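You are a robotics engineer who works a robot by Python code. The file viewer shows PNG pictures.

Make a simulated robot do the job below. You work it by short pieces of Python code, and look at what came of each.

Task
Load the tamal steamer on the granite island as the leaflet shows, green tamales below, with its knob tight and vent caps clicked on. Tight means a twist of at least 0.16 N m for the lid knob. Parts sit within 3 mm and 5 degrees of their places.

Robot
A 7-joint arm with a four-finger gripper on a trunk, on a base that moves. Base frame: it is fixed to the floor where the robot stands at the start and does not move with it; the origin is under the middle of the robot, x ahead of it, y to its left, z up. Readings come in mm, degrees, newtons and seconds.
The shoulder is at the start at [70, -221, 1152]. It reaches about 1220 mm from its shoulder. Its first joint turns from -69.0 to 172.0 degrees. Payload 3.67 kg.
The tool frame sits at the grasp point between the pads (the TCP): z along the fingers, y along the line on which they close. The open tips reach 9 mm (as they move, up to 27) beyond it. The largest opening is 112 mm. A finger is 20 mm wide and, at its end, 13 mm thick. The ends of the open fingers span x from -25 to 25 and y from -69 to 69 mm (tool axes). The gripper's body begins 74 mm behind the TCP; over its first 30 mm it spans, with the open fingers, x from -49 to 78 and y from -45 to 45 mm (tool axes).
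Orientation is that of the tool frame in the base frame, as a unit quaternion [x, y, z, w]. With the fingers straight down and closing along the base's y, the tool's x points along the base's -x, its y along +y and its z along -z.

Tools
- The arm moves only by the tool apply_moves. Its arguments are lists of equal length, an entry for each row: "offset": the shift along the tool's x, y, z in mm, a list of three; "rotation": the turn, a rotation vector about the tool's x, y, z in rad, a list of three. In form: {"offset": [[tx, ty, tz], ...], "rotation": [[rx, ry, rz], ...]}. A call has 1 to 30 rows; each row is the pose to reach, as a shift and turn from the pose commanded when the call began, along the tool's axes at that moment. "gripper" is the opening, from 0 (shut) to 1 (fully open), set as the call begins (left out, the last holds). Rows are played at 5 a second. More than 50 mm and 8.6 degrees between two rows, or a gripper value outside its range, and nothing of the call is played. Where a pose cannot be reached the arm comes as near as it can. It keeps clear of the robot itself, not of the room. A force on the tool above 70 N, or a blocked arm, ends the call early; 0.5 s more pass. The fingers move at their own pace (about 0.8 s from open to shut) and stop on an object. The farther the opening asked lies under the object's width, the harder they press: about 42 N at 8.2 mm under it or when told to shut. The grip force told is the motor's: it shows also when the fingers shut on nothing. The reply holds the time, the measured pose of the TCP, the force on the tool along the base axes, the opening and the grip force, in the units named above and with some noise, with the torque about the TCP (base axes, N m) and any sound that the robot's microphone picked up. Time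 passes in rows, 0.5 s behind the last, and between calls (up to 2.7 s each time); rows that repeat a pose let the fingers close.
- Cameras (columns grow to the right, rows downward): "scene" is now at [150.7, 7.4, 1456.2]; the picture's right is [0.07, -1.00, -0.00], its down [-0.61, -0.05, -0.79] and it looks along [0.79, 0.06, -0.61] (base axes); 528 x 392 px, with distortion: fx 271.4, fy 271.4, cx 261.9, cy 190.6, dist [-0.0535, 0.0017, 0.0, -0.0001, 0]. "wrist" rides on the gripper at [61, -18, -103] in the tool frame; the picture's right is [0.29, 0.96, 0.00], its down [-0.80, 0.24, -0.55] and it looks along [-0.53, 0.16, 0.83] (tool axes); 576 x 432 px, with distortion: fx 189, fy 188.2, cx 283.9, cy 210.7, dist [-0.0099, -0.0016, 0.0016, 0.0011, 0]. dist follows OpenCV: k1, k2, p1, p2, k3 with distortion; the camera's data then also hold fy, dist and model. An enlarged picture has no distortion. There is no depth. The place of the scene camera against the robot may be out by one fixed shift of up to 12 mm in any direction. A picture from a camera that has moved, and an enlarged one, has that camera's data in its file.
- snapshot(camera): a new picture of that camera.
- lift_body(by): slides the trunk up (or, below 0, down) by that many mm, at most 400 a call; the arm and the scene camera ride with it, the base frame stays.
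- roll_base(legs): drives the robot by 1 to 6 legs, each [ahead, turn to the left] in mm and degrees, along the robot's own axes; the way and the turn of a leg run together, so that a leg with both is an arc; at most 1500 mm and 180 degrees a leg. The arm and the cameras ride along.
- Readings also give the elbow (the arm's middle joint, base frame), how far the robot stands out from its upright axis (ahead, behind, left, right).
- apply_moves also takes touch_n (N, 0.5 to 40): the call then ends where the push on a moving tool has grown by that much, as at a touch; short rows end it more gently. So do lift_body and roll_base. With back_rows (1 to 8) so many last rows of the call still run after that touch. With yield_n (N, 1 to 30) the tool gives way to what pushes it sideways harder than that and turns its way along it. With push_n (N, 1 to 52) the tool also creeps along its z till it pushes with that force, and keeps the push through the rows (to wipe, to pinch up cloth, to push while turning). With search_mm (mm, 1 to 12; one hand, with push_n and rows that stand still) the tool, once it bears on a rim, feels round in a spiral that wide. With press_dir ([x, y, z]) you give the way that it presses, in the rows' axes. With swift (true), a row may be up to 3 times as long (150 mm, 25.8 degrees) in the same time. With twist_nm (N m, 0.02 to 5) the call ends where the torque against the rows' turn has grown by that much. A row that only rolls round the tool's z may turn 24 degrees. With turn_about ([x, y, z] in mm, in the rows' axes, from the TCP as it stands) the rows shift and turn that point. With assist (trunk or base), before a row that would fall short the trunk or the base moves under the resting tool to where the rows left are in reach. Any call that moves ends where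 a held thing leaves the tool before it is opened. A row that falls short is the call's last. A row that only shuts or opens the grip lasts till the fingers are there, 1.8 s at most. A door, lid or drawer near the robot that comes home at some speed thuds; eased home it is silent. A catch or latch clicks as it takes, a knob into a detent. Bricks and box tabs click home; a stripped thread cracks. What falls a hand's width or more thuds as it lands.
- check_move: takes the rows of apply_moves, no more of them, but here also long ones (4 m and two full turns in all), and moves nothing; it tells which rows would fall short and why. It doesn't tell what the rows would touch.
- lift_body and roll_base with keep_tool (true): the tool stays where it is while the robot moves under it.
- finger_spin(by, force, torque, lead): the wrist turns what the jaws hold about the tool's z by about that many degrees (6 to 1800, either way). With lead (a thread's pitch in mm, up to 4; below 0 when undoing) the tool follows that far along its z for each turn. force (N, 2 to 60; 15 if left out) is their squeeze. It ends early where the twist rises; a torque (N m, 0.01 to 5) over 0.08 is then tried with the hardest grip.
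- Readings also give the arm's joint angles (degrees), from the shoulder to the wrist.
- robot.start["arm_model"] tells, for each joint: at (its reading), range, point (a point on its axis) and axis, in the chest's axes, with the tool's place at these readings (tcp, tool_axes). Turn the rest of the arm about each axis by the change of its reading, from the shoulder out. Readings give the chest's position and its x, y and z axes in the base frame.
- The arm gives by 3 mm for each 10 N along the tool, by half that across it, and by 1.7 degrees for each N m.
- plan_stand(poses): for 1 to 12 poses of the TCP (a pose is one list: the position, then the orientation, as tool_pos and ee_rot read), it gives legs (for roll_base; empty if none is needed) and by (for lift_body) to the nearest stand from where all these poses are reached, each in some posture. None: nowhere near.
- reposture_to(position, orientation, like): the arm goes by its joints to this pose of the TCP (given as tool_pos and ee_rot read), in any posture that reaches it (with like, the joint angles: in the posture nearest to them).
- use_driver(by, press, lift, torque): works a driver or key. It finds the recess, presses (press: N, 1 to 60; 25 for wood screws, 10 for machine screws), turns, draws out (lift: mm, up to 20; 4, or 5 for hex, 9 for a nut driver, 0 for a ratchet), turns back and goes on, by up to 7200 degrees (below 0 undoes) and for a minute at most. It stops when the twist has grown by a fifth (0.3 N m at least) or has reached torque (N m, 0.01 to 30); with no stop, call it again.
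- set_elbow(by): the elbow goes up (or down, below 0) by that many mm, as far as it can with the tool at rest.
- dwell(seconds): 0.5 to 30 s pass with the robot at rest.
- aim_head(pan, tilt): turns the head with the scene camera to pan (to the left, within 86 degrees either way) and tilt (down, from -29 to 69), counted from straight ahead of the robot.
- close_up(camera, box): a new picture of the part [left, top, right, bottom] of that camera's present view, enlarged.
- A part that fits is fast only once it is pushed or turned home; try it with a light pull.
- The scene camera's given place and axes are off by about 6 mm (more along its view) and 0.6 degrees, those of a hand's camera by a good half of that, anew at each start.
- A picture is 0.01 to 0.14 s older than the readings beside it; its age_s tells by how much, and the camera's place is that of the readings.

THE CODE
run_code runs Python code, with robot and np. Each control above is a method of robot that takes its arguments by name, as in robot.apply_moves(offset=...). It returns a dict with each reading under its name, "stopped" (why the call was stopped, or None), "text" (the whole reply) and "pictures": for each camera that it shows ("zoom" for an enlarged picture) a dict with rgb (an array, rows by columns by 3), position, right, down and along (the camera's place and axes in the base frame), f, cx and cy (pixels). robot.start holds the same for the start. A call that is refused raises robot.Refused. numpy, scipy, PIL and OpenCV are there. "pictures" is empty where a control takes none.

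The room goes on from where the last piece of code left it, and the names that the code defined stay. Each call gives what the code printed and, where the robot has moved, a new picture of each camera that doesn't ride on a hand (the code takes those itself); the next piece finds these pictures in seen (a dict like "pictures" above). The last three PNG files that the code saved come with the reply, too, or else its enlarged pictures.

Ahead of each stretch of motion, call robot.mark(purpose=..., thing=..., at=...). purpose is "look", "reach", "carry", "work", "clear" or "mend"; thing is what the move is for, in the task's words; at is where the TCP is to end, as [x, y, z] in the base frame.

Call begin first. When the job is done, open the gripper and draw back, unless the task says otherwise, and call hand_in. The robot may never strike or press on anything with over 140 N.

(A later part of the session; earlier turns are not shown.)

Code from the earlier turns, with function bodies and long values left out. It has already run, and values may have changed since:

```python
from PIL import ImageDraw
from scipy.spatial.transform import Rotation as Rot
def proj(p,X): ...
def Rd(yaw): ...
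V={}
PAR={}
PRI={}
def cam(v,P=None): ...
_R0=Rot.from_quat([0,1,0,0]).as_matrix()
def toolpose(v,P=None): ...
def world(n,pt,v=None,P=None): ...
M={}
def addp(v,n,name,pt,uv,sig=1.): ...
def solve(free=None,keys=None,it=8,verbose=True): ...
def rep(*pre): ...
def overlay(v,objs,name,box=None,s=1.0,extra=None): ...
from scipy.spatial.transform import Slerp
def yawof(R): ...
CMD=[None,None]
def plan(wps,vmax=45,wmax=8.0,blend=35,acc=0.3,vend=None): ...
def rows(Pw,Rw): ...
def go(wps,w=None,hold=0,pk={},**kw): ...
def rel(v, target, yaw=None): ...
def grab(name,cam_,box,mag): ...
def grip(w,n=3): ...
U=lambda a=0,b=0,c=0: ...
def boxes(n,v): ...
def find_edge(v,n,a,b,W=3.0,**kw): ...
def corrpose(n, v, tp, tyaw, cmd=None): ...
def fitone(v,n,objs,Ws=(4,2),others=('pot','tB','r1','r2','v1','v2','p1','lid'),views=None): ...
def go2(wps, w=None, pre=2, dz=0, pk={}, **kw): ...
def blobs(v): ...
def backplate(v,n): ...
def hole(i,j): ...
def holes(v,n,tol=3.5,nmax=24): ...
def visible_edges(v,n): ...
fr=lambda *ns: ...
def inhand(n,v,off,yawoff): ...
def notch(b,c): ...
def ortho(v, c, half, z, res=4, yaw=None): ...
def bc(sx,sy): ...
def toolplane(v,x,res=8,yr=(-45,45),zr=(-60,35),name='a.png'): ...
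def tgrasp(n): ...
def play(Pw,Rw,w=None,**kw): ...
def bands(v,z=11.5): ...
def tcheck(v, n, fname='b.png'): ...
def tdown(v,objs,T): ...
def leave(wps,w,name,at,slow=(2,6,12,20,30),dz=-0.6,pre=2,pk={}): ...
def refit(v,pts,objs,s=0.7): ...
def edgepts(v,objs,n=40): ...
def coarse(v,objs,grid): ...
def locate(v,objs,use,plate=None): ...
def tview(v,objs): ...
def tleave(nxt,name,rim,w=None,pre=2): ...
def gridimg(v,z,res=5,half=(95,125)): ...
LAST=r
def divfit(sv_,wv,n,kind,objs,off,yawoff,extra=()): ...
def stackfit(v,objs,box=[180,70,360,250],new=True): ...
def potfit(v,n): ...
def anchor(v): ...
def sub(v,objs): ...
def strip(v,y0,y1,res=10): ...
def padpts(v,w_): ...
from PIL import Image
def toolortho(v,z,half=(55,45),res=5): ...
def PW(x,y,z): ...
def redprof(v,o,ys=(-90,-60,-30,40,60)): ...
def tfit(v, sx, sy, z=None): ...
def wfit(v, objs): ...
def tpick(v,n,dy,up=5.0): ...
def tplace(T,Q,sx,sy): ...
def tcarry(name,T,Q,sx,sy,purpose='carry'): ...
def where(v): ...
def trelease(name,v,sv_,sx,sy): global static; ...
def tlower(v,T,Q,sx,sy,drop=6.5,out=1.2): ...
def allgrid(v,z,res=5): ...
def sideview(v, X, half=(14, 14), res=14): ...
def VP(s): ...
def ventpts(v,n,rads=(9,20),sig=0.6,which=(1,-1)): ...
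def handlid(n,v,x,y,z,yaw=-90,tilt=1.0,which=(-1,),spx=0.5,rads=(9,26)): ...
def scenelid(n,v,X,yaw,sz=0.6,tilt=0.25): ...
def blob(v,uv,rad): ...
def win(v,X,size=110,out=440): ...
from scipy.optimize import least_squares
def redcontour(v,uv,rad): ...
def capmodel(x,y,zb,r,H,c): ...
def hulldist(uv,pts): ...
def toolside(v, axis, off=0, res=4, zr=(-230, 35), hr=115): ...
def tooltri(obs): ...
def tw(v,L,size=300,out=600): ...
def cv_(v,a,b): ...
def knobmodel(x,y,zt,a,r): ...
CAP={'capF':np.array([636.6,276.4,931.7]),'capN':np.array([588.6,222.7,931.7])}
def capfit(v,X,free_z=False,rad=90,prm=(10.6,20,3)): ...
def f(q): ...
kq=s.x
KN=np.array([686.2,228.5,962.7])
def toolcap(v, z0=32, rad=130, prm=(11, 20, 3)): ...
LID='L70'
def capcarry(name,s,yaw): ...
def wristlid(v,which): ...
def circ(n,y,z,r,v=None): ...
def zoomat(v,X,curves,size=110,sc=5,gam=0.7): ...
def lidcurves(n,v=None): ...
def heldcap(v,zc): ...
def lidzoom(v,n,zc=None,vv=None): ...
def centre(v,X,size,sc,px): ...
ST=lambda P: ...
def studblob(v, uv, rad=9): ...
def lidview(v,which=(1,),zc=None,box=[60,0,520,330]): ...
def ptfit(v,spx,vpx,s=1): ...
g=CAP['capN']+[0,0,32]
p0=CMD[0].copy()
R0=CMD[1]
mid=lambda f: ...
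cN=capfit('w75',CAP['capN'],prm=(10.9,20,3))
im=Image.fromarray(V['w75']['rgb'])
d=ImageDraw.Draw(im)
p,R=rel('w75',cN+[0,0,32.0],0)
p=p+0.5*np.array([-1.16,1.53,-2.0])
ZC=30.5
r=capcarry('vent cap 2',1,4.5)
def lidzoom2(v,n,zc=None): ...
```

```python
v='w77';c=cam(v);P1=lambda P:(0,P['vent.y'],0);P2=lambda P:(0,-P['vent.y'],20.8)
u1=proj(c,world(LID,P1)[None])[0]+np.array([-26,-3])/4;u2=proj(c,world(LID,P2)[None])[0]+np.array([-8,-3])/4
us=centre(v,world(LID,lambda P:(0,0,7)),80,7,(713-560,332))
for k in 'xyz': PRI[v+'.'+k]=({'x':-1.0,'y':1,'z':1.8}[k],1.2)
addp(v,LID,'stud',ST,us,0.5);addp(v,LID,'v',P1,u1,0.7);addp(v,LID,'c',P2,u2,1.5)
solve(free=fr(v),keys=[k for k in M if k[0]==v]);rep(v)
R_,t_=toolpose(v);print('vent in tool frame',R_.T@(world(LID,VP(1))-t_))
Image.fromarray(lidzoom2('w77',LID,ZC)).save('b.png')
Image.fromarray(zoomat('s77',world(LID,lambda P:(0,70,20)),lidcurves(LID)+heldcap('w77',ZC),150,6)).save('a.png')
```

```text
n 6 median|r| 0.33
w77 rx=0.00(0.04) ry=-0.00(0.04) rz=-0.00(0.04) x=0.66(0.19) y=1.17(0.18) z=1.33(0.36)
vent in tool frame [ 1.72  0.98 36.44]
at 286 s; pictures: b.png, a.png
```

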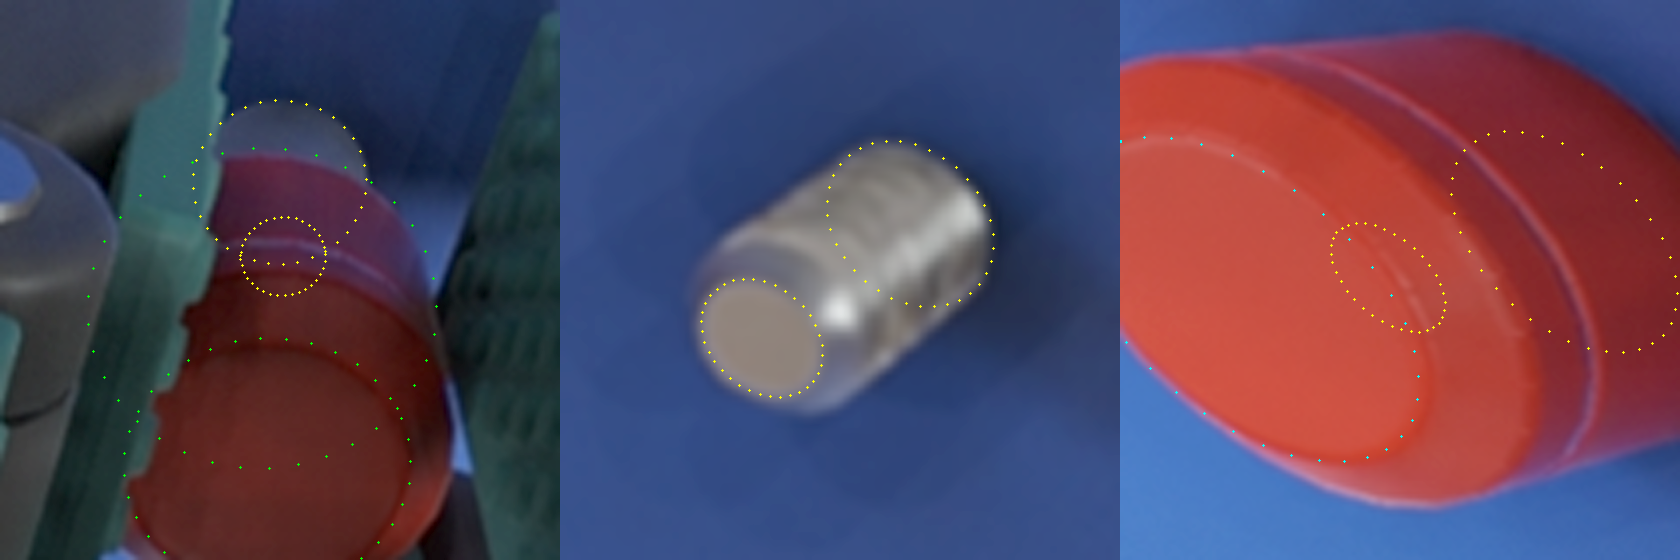

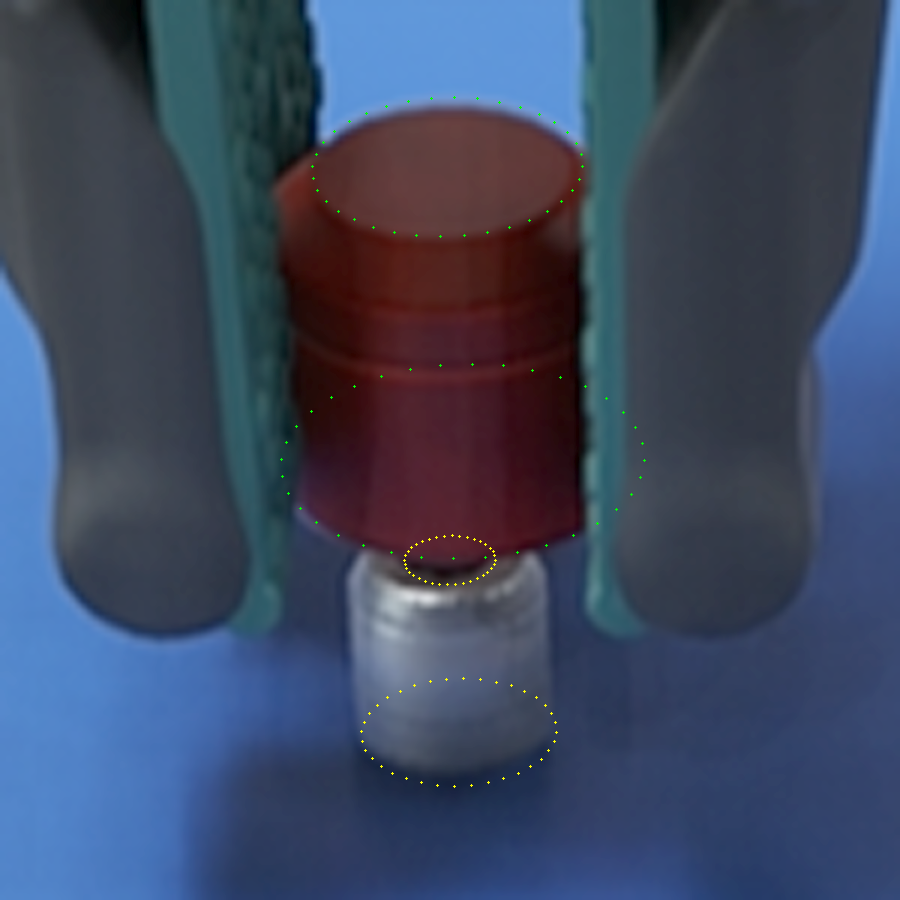

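```python
robot.mark(purpose='work',thing='vent cap 2',at=(world(LID,VP(1))+[0,0,ZC-12]).tolist())
p0=CMD[0].copy();R0=CMD[1];sh=R0.apply([1.6,1.1,0]);zstart=LAST['tool_pos'][2]
Pw=np.array([p0+sh*f+[0,0,-d] for f,d in((0.7,1.5),(1,3),(1,4.5),(1,6.5),(1,9),(1,12),(1,15),(1,17.5),(1,20),(1,22),(1,24),(1,26))])
r=play(Pw,Rot.concatenate([R0]*len(Pw)),touch_n=20);print(r['text']);print('went down',zstart-r['tool_pos'][2])
grab('s78','scene',[180,70,360,250],6);anchor('s78')
Image.fromarray(np.hstack([zoomat('s78',world(LID,lambda P:(0,y,10)),[(circ(LID,y,0,10.6),(0,255,0)),(circ(LID,y,20,7.6),(0,255,0))],130,5) for y in(70.3,-70.3)])).save('a.png')
```

```text
t=288.9 stop=stopped in row 12: the force on the tool changed by as much as was asked; the commanded pose now lies on the row's line, as far along as the tool got pos=[732.3, 118.6, 1152.7] F=[-0.6, -0.3, 1.3] T=[-0.02, 0.01, 0.02] w=19.1 g=31.7 q=[145.7, 27.1, 44.1, 110.0, -46.1, -67.1, 66.1]
   > joints allow a turn about the tool's z of: [160.0, -250.0]
   > heard: snap
   > stopped in row 12: the force on the tool changed by as much as was asked; the commanded pose now lies on the row's line, as far along as the tool got
   tcp [ 732.63  118.42 1152.55] yaw 4.28 tilt [ 0.07 -0.36] err [ 0.12 -0.36 10.03] yawerr -0.12
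   commanded now [ 732.51  118.78 1152.55]
time_s: 288.9
tool_pos: [732.3, 118.6, 1152.7]
ee_rot: [-0.038, 0.999, 0.001, 0.002]
force: [-0.6, -0.3, 1.3]
torque: [-0.02, 0.01, 0.02]
width: 19.1
grasp_force: 31.7
joint angles: [145.7, 27.1, 44.1, 110.0, -46.1, -67.1, 66.1]
elbow: [556.3, -299.3, 1534.5]
joints allow a turn about the tool's z of: [160.0, -250.0]
trunk travel left (down, up): [-607.0, 233.0]
robot x, y, heading: [80.4, 12.0, 17.0]
stands out: [715.0, 280.0, 300.0, 529.0]
chest position: [83.8, 12.2, 1157.5]
chest axes: [[0.9557, 0.2944, 0.0], [-0.2944, 0.9557, 0.0002], [0.0001, -0.0002, 1.0]]
head pan, tilt: [-12.9, 43.1]
heard: snap
stopped in row 12: the force on the tool changed by as much as was asked; the commanded pose now lies on the row's line, as far along as the tool got
went down 15.799999999999955
s78 anchors 18 rms px 0.2
at 289 s; pictures: scene, a.png
```

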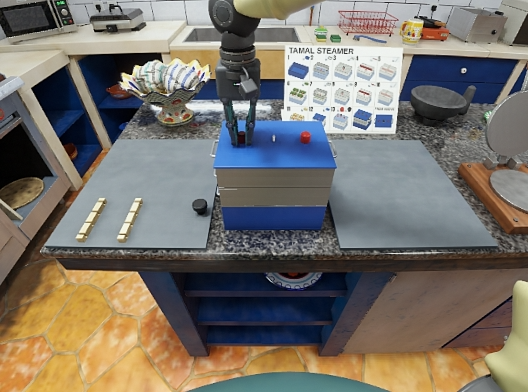

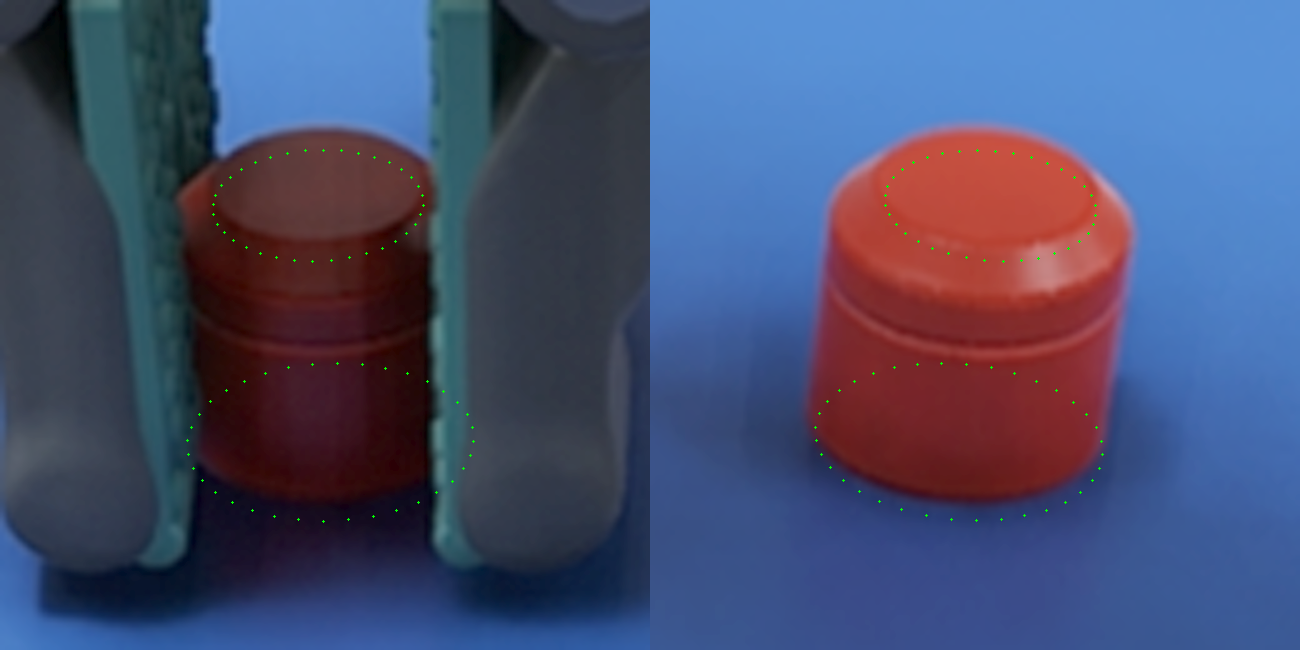

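```python
KY=-103.;R=Rd(KY);g=np.array([KN[0],KN[1],974.2]);off=np.array(U(-1.5,3.0,0));p0=CMD[0].copy();R0=CMD[1];mid=lambda f:Slerp([0,1],Rot.concatenate([R0,R]))(f)
r=leave([(np.r_[p0[:2]+[-2,5],1190],mid(0.12),12),(np.r_[(g+2*off)[:2],1188],mid(0.78),40),(np.r_[(g+1.5*off)[:2],1140],R,5),(g+off+[0,0,36],R)],47,'lid knob',g,pre=2,dz=0,slow=(3,9,18),pk=dict(acc=0.35,vmax=26,vend=0.25))
print(r['text'])
grab('w79','wrist',[120,40,460,320],4);grab('s79','scene',[150,70,360,270],6);anchor('s79')
im=Image.fromarray(V['w79']['rgb']);d=ImageDraw.Draw(im)
for u,w in proj(cam('w79'),knobmodel(*kq)): d.ellipse([u-2,w-2,u+2,w+2],outline=(255,255,0))
im.save('b.png');Image.fromarray(V['s79']['rgb']).save('a.png')
```

```text
rows 26
t=294.8 stop=None pos=[684.6, 231.9, 1008.6] F=[0.3, -0.5, 0.7] T=[-0.02, 0.02, 0.01] w=46.8 g=0.1 q=[148.6, -5.8, 25.8, 110.9, -13.6, -39.0, 156.0]
   > joints allow a turn about the tool's z of: [30.0, -360.0]
   tcp [ 683.93  232.84 1009.4 ] yaw -103.07 tilt [0.09 0.04] err [-0.55  1.46 -0.8 ] yawerr -0.07
elbow [476.9, -28.0, 1581.5]
time_s: 294.8
tool_pos: [684.6, 231.9, 1008.6]
ee_rot: [0.783, 0.622, 0.0, 0.0]
force: [0.3, -0.5, 0.7]
torque: [-0.02, 0.02, 0.01]
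width: 46.8
grasp_force: 0.1
joint angles: [148.6, -5.8, 25.8, 110.9, -13.6, -39.0, 156.0]
elbow: [476.9, -28.0, 1581.5]
joints allow a turn about the tool's z of: [30.0, -360.0]
trunk travel left (down, up): [-607.0, 233.0]
robot x, y, heading: [80.4, 12.0, 17.0]
stands out: [710.0, 280.0, 300.0, 300.0]
chest position: [83.8, 12.3, 1157.8]
chest axes: [[0.9557, 0.2943, -0.0001], [-0.2943, 0.9557, 0.0002], [0.0001, -0.0001, 1.0]]
head pan, tilt: [-12.9, 43.1]
s79 anchors 21 rms px 0.21
at 295 s; pictures: scene, b.png, a.png
```

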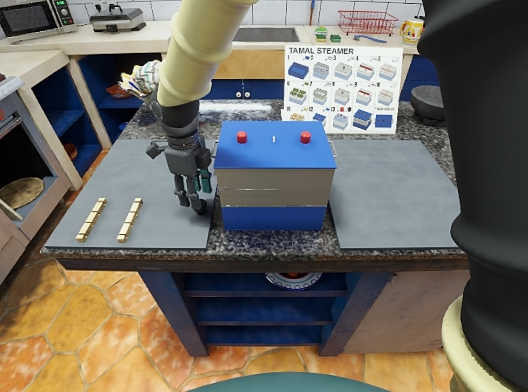

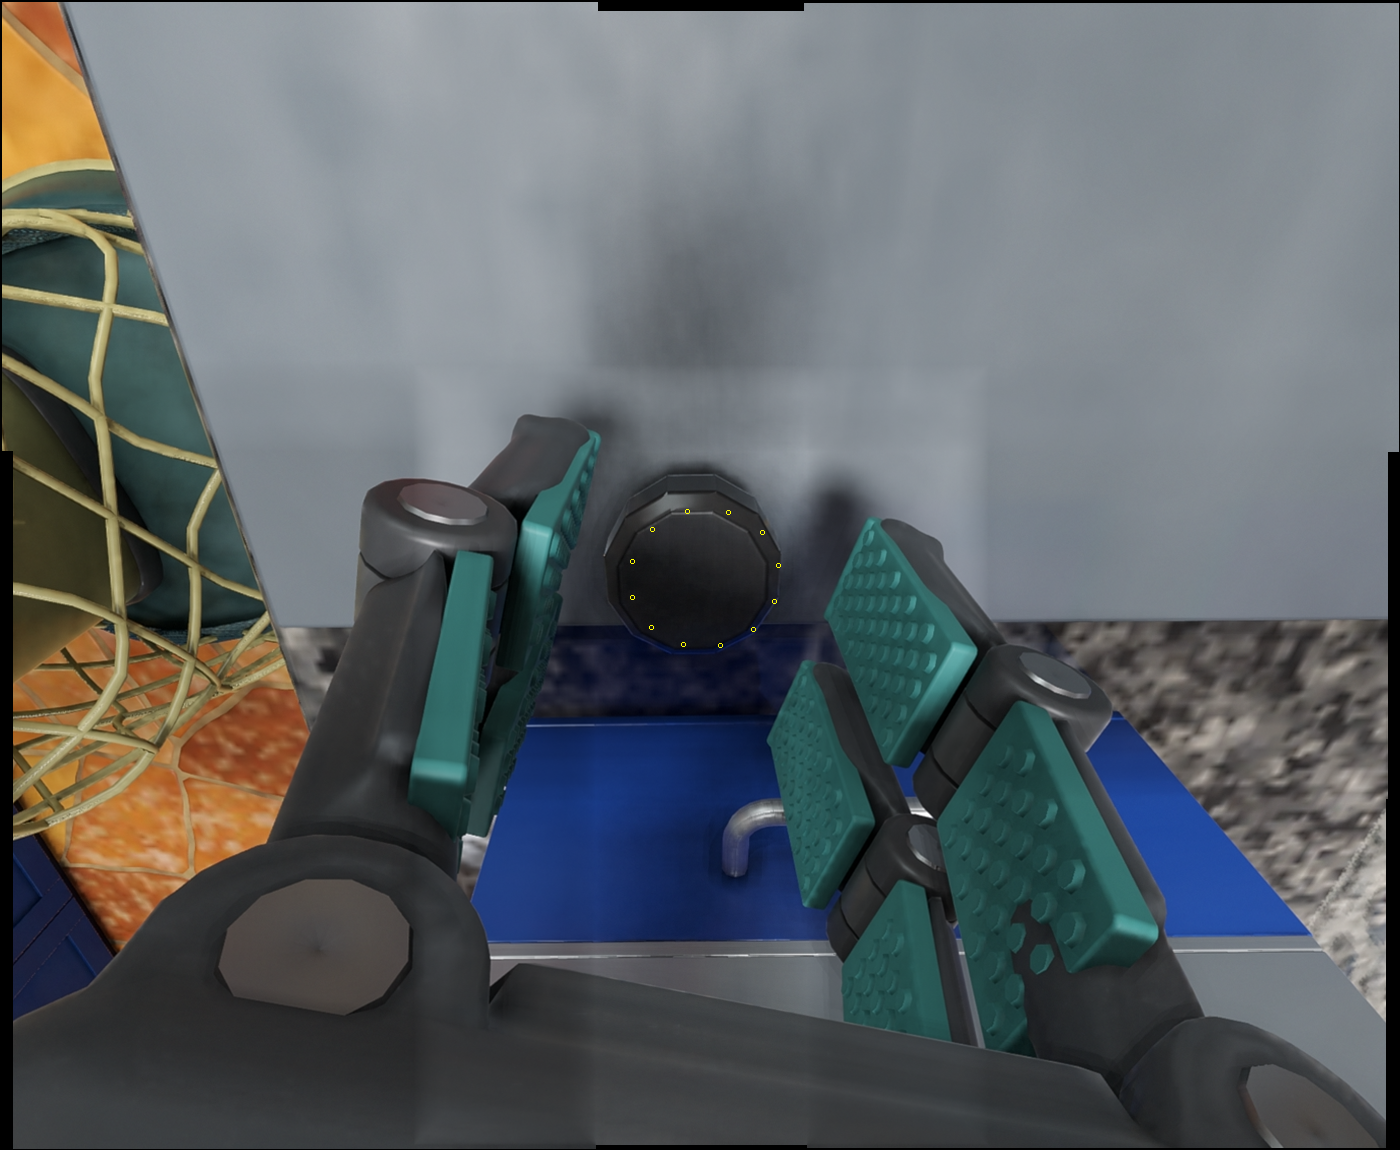

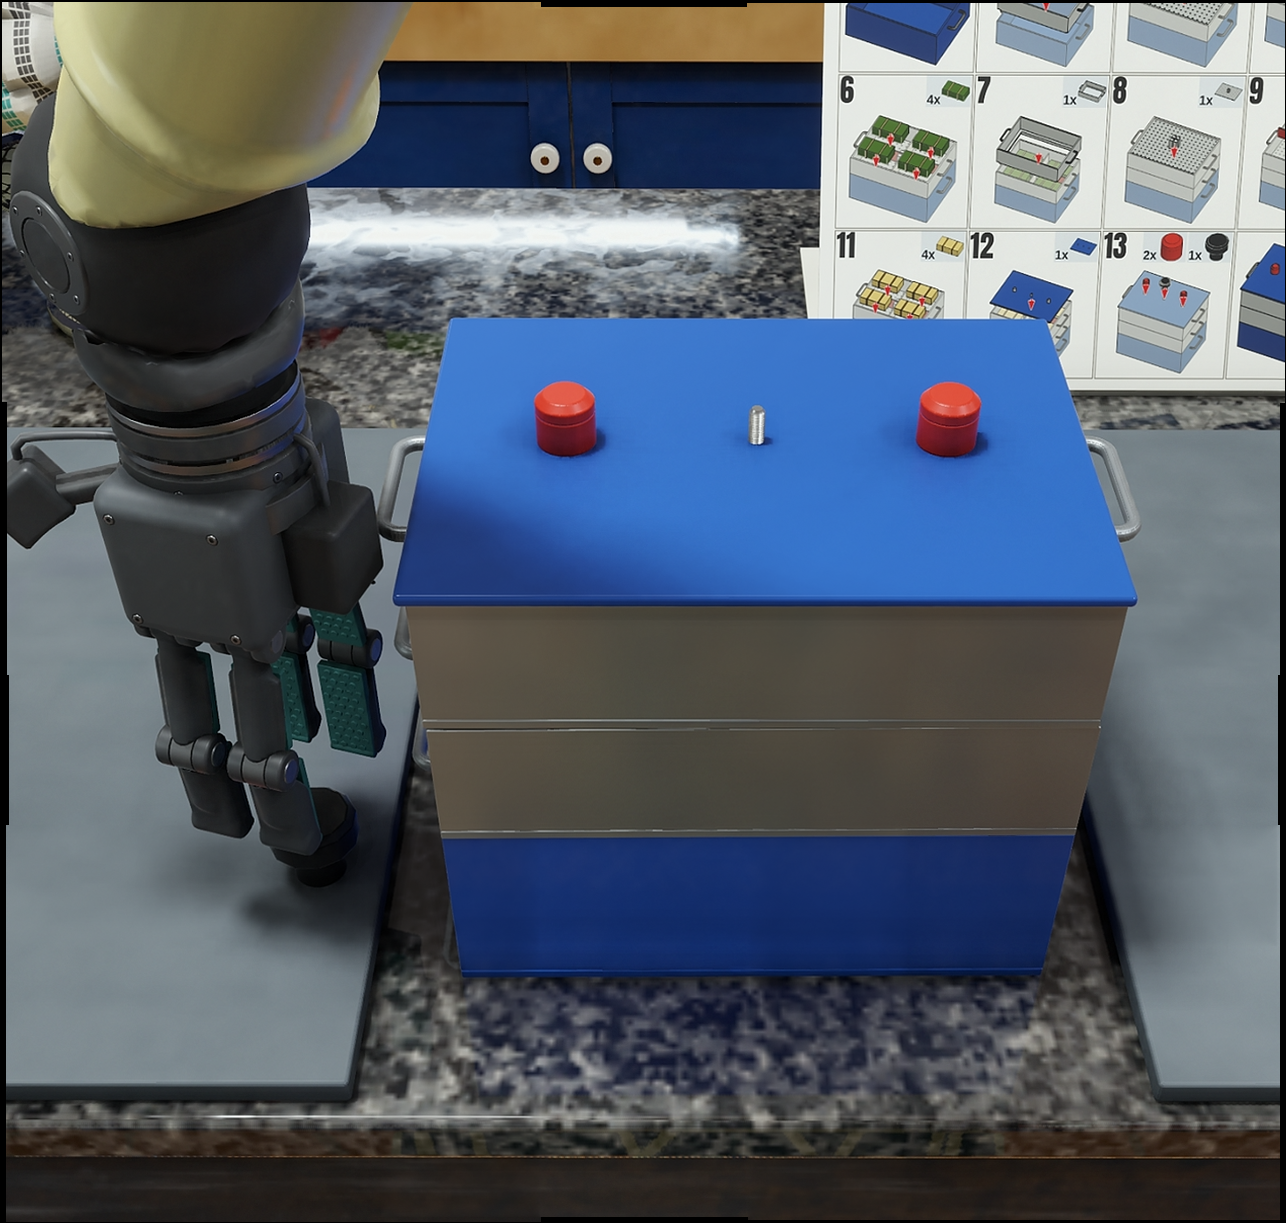

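```python
def knobcurves(x,y,zt,a,R_=None,t_=None,rt=15.8,ro=18.8):
    out=[]
    for r,dz,col in((rt,0,(255,255,0)),(ro,-3,(0,255,0)),(ro,-15,(0,255,255))):
        P_=knobmodel(x,y,zt+dz,a,r);P_=np.repeat(P_,2,0)
        out.append((P_ if R_ is None else P_@R_.T+t_,col))
    return out
Image.fromarray(zoomat('w79',[kq[0],kq[1],kq[2]-3],knobcurves(*kq[:4]),240,5,0.45)).save('b.png')
```

```text
at 295 s; pictures: b.png
```

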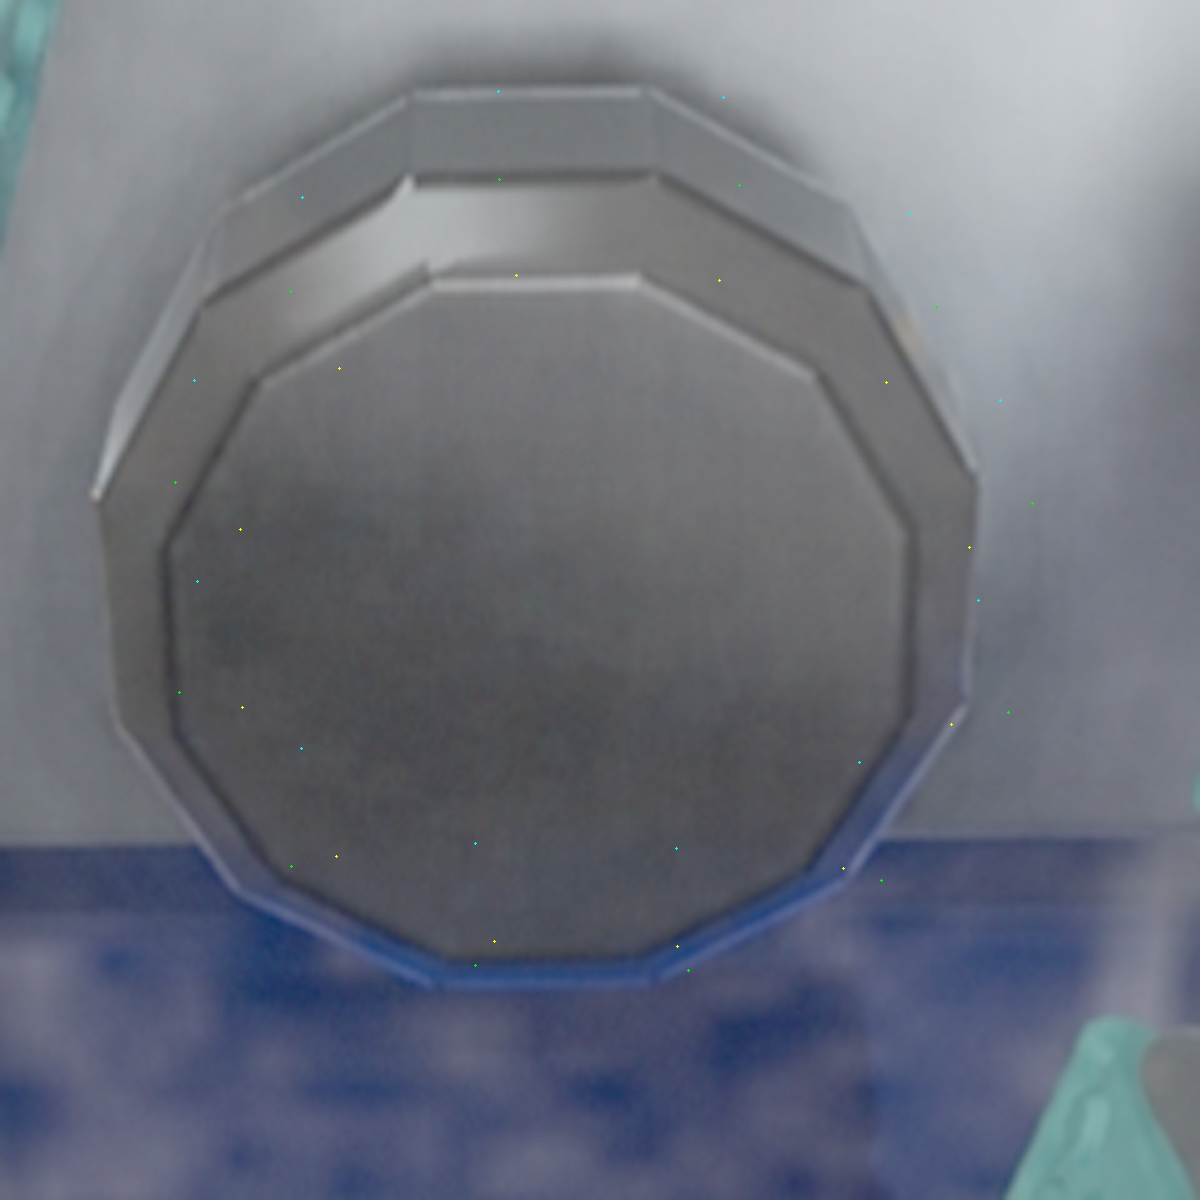

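```python
cc=[kq[0],kq[1],kq[2]-3]
top=centre('w79',cc,240,5,[(430,280),(640,277),(817,377),(912,530),(910,712),(812,872),(640,960),(445,962),(280,877),(175,728),(165,548),(258,380)])
mid_=centre('w79',cc,240,5,[(412,180),(657,174),(866,287),(977,476),(967,702),(850,880),(652,985),(432,987),(238,890),(118,722),(95,496),(203,305)])
low=centre('w79',cc,240,5,[(412,93),(650,87),(848,204),(222,215)])
def kres(v,sets,x,y,zt,a,rt,ro,c1,c2,Rt=None):
    o=[]
    for pts,r,dz in zip(sets,(rt,ro,ro),(0,-c1,-c2)):
        if pts is None: continue
        P_=knobmodel(x,y,zt+dz,a,r)
        if Rt is not None: P_=P_@Rt[0].T+Rt[1]
        uv=proj(cam(v),P_);d_=pts[:,None]-uv[None];i=np.linalg.norm(d_,axis=2).argmin(1);o.append((pts-uv[i]).ravel())
    return np.concatenate(o)
for zt in(962.7,964.7):
    s=least_squares(lambda q:kres('w79',(top,mid_,low),q[0],q[1],zt,*q[2:]),[684,228,19,16,19,3,15],loss='soft_l1');print(zt,s.x.round(2),np.std(s.fun).round(2))
s=least_squares(lambda q:kres('w79',(top,mid_,low),q[0],q[1],q[2],q[3],q[4],19,q[5],q[6]),[684,228,963,19,16,3,15],loss='soft_l1');print(s.x.round(2),np.std(s.fun).round(2))
R_,t_=toolpose('w79');print(t_,V['w79']['cmd'][0],LAST['tool_pos'])
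```

```text
962.7 [683.62 228.02  19.92  16.25  19.39   3.17  14.45] 0.69
964.7 [683.52 228.92  19.92  16.03  19.13   3.13  14.25] 0.69
[683.48 229.37 965.69  19.92  15.92   3.11  14.16] 0.69
[ 683.25  233.78 1010.2 ] [ 683.93  232.84 1009.4 ] [684.6, 231.9, 1008.6]
at 295 s; pictures: none, as the robot has not moved
```

```python
KN=np.array([683.5,229.1,965.2]);KY=-100.3
p,R=rel('w79',np.r_[KN[:2],976.7],KY);print(p-CMD[0])
r=go([(p+[0,0,14],R,3),(p,R)],pk=dict(vmax=6,wmax=1.5,acc=0.7,vend=0.3),touch_n=3)
def heldknob(v,x,y,z,a):
    R_,t_=toolpose(v);Rh=R_@_R0.T;return knobcurves(x,y,-z,a,Rh,t_,16,19),t_+Rh@np.array([x,y,-z-3])
grab('w80','wrist',[200,100,380,280],5)
cs,X=heldknob('w80',0,0,11.5,0);Image.fromarray(zoomat('w80',X,cs,360,3,0.45)).save('b.png')
```

```text
[  0.25  -4.68 -33.5 ]
rows 8
t=297.1 stop=None pos=[684.6, 227.3, 976.4] F=[-0.2, 0.2, 0.2] T=[-0.01, 0.02, 0.0] w=46.8 g=0.0 q=[145.9, -6.2, 25.2, 111.8, -15.6, -35.8, 154.7]
   > joints allow a turn about the tool's z of: [30.0, -360.0]
   tcp [683.92 228.05 976.4 ] yaw -100.45 tilt [ 0.09 -0.06] err [-0.26 -0.11  0.5 ] yawerr -0.17
at 297 s; pictures: scene, b.png
```

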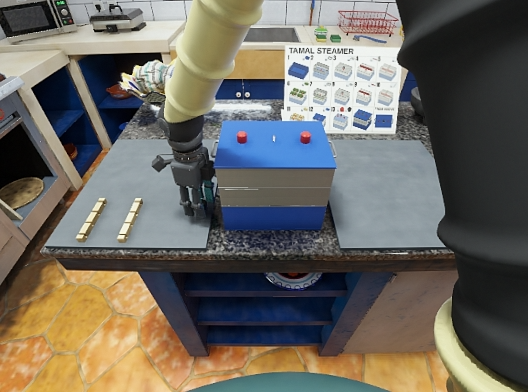

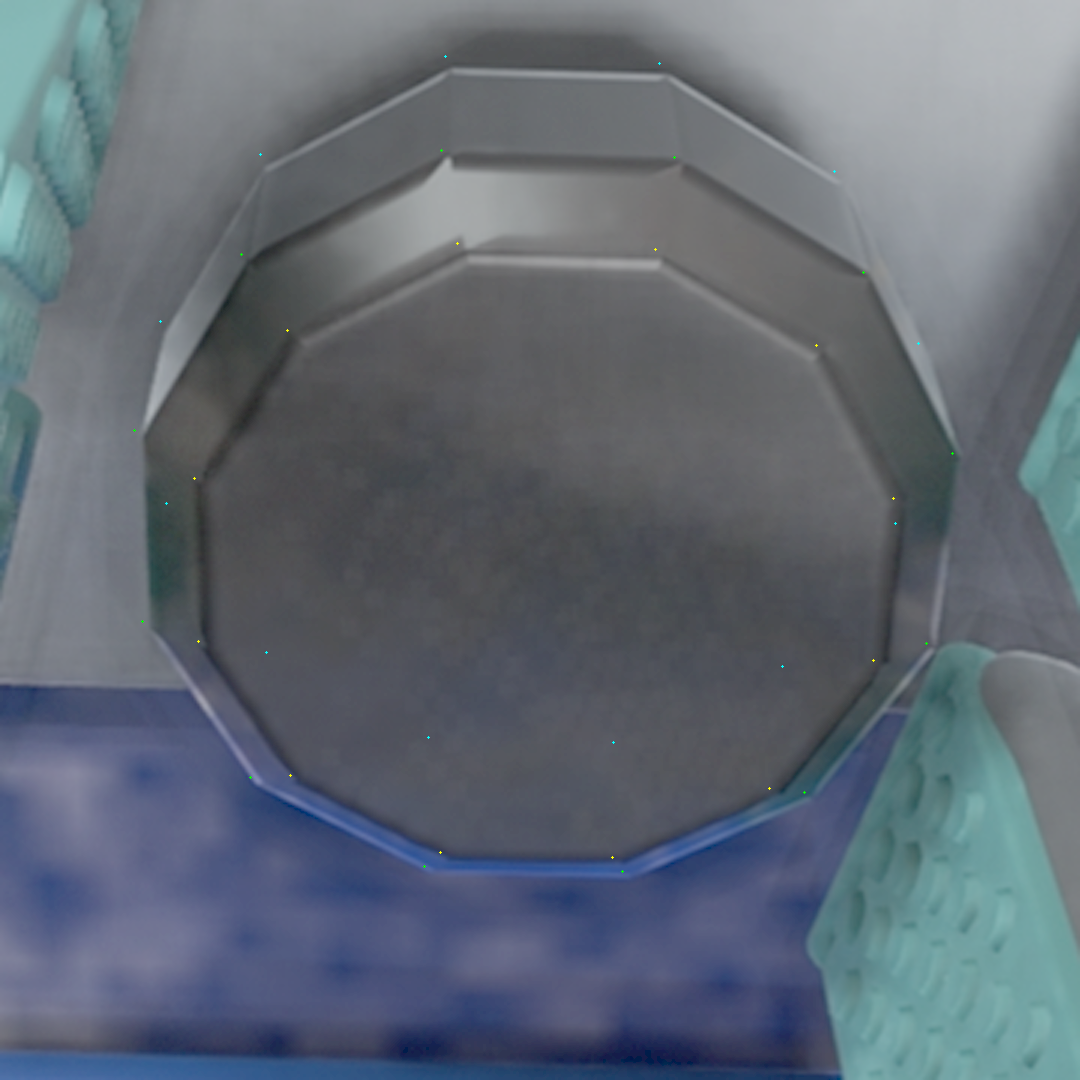

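```python
r=grip(27,2);print(r['text'].split('joint angles')[0])
grab('w81','wrist',[200,100,380,280],5)
cs,X=heldknob('w81',0,0,11.5,0);Image.fromarray(zoomat('w81',X,cs,360,3,0.45)).save('b.png')
# plan of the way to the stud
st=world(LID,ST);print(st)
for yw in(4.5,60,94.5,150,200):
    o,ro=rows(np.array([CMD[0]+[0,0,230],st+[0,0,70],st+[0,0,50]]),Rot.concatenate([CMD[1],Rd((yw+KY)/2),Rd(yw)]))
    print(yw,robot.check_move(offset=o,rotation=ro)['text'][:200])
```

```text
t=297.9 stop=None pos=[684.9, 227.1, 976.3] F=[-0.6, -0.6, 0.0] T=[-0.01, 0.0, 0.0] w=36.2 g=33.5 q=[145.9, -6.1, 25.2, 111.7, -15.6, -35.8, 154.6]
   > mean force: [-0.41, -0.24, 0.9]
   > joints allow a turn about the tool's z of: [30.0, -360.0]
   tcp [684.19 227.82 976.34] yaw -100.44 tilt [ 0.11 -0.03] err [ 0.28 -0.23 -0.06] yawerr -0.07
time_s: 297.9
tool_pos: [684.9, 227.1, 976.3]
ee_rot: [0.768, 0.64, -0.001, -0.001]
force: [-0.6, -0.6, 0.0]
mean force: [-0.41, -0.24, 0.9]
torque: [-0.01, 0.0, 0.0]
width: 36.2
grasp_force: 33.5

[ 739.09   48.82 1133.27]
4.5 every row is in reach
60 every row is in reach
94.5 would fall short: row 3 (row 3: the arm would meet the robot's body; short by 8.0 mm and 100.0 degrees; another posture of the arm reaches the last pose; with assist the robot looks for a place from w
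150 would fall short: row 3 (row 3: the arm would meet the robot's body; short by 4.0 mm and 45.0 degrees; another posture of the arm reaches the last pose; with assist the robot looks for a place from wh
200 every row is in reach
at 298 s; pictures: scene, b.png
```

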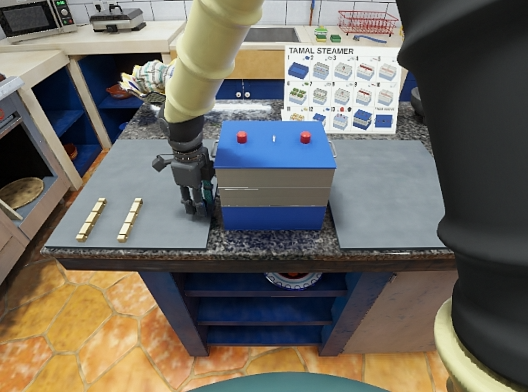

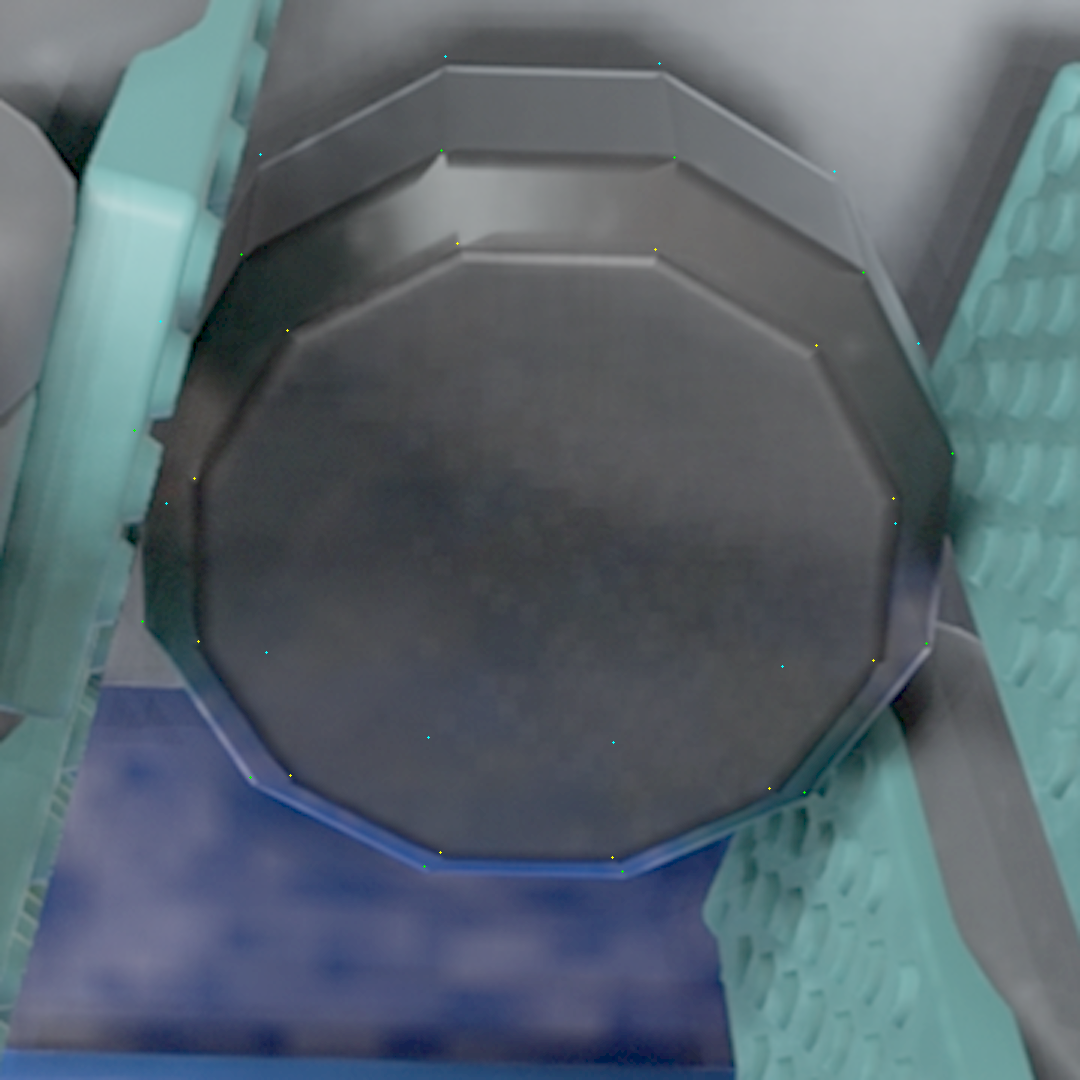

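```python
p0=CMD[0].copy();ZK=45.;hov=st+[0.6,-1.0,ZK+5.5];away=np.array(U(-0.8,1.8,0))
wps=[(p0+away+[0,0,25],CMD[1],5),(np.r_[(p0+away)[:2],1112],CMD[1],5),(np.r_[(p0+away)[:2],1212],Rd(-25),42),(np.r_[(p0[:2]+hov[:2])/2,1211],Rd(60),5),(np.r_[hov[:2]+[-1,4],1208],Rd(160),14),(hov,Rd(184.5))]
Pw,Rw=plan(wps,vmax=34,wmax=20,acc=0.28,vend=0.25);print(len(Pw))
for P_,R_ in zip(Pw,Rw): print(P_.round(0),round(yawof(R_)))
o,ro=rows(Pw,Rw);print(np.round(ro,2)[:,2]);print(robot.check_move(offset=o,rotation=ro)['text'])
```

```text
22
[684. 229. 985.] -100
[ 683.  230. 1003.] -100
[ 683.  230. 1031.] -100
[ 683.  230. 1063.] -100
[ 683.  230. 1095.] -100
[ 683.  230. 1124.] -91
[ 683.  230. 1150.] -72
[ 683.  230. 1175.] -53
[ 685.  225. 1194.] -34
[ 688.  214. 1206.] -15
[ 693.  198. 1211.] 4
[ 699.  178. 1211.] 23
[ 706.  157. 1211.] 42
[ 712.  137. 1211.] 61
[ 717.  121. 1210.] 80
[ 722.  104. 1210.] 99
[ 727.   88. 1209.] 118
[ 733.   72. 1209.] 137
[ 737.   59. 1207.] 156
[ 739.   50. 1198.] 170
[ 739.   49. 1188.] 180
[ 740.   48. 1184.] -176
[ 0.    0.    0.    0.    0.   -0.16 -0.49 -0.83 -1.16 -1.49 -1.82 -2.15 -2.48 -2.82  3.14  2.8   2.47  2.14  1.81  1.56  1.39  1.31]
would fall short: row 15, 16, 17, 18, 19, 20, 21, 22 (row 15: the arm would meet the robot's body; short by 6.0 mm and 127.0 degrees; another posture of the arm reaches the last pose; with assist the robot looks for a place from which the rows are in reach)
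at 298 s; pictures: scene
```

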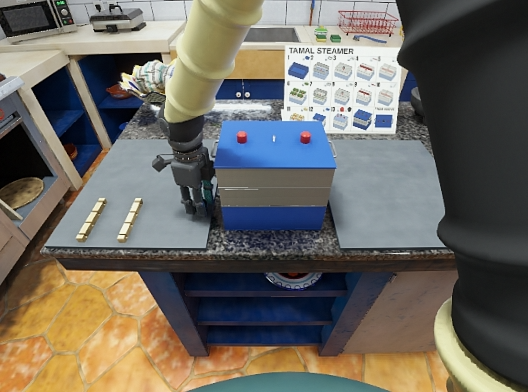

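```python
def rows(Pw,Rw):
    Ri=CMD[1].inv();rv=(Ri*Rw).as_rotvec().reshape(-1,3);prev=np.zeros(3)
    for i in range(len(rv)):
        a=np.linalg.norm(rv[i])
        if a>1e-9: rv[i]=min([rv[i]*(1+2*np.pi*k/a) for k in(-1,0,1)],key=lambda q:np.linalg.norm(q-prev))
        prev=rv[i]
    return Ri.apply(Pw-CMD[0]).reshape(-1,3).tolist(),rv.tolist()
o,ro=rows(Pw,Rw);print(np.round(ro,2)[:,2]);c=robot.check_move(offset=o,rotation=ro)['text'];print(c)
assert c.startswith('every row is in reach')
robot.mark(purpose='carry',thing='lid knob',at=(st+[0,0,ZK-2]).tolist())
r=play(Pw,Rw,swift=True);print(r['text'])
grab('w82','wrist',[20,0,560,330],3);V['w82']['objs']=[LID]
grab('s82','scene',[180,70,360,250],6);anchor('s82');Image.fromarray(V['s82']['rgb']).save('a.png')
overlay('w82',[LID],'b.png',None,0.9,extra=[world(LID,lambda P:(0,s*70.3,21.3)) for s in(-1,1)])
```

```text
[ 0.    0.    0.    0.    0.   -0.16 -0.49 -0.83 -1.16 -1.49 -1.82 -2.15 -2.48 -2.82 -3.15 -3.48 -3.81 -4.14 -4.47 -4.72 -4.89 -4.97]
every row is in reach
t=302.8 stop=None pos=[740.3, 46.9, 1183.7] F=[-0.5, 0.0, -0.1] T=[0.0, -0.01, 0.0] w=36.2 g=40.8 q=[124.3, 46.2, 76.4, 111.7, -64.2, -92.5, -104.2]
   > joints allow a turn about the tool's z of: [350.0, -70.0]
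   tcp [ 739.56   47.73 1183.96] yaw -175.26 tilt [-0.03 -0.09] err [-0.14 -0.1   0.19] yawerr 0.24
time_s: 302.8
tool_pos: [740.3, 46.9, 1183.7]
ee_rot: [0.999, 0.041, 0.001, 0.001]
force: [-0.5, 0.0, -0.1]
torque: [0.0, -0.01, 0.0]
width: 36.2
grasp_force: 40.8
joint angles: [124.3, 46.2, 76.4, 111.7, -64.2, -92.5, -104.2]
elbow: [626.1, -416.6, 1372.9]
joints allow a turn about the tool's z of: [350.0, -70.0]
trunk travel left (down, up): [-607.0, 233.0]
robot x, y, heading: [80.4, 12.0, 17.0]
stands out: [728.0, 280.0, 300.0, 658.0]
chest position: [83.1, 12.2, 1159.5]
chest axes: [[0.9557, 0.2943, -0.0003], [-0.2943, 0.9557, 0.0002], [0.0003, -0.0001, 1.0]]
head pan, tilt: [-12.9, 43.1]
s82 anchors 20 rms px 0.26
at 303 s; pictures: scene, a.png, b.png
```

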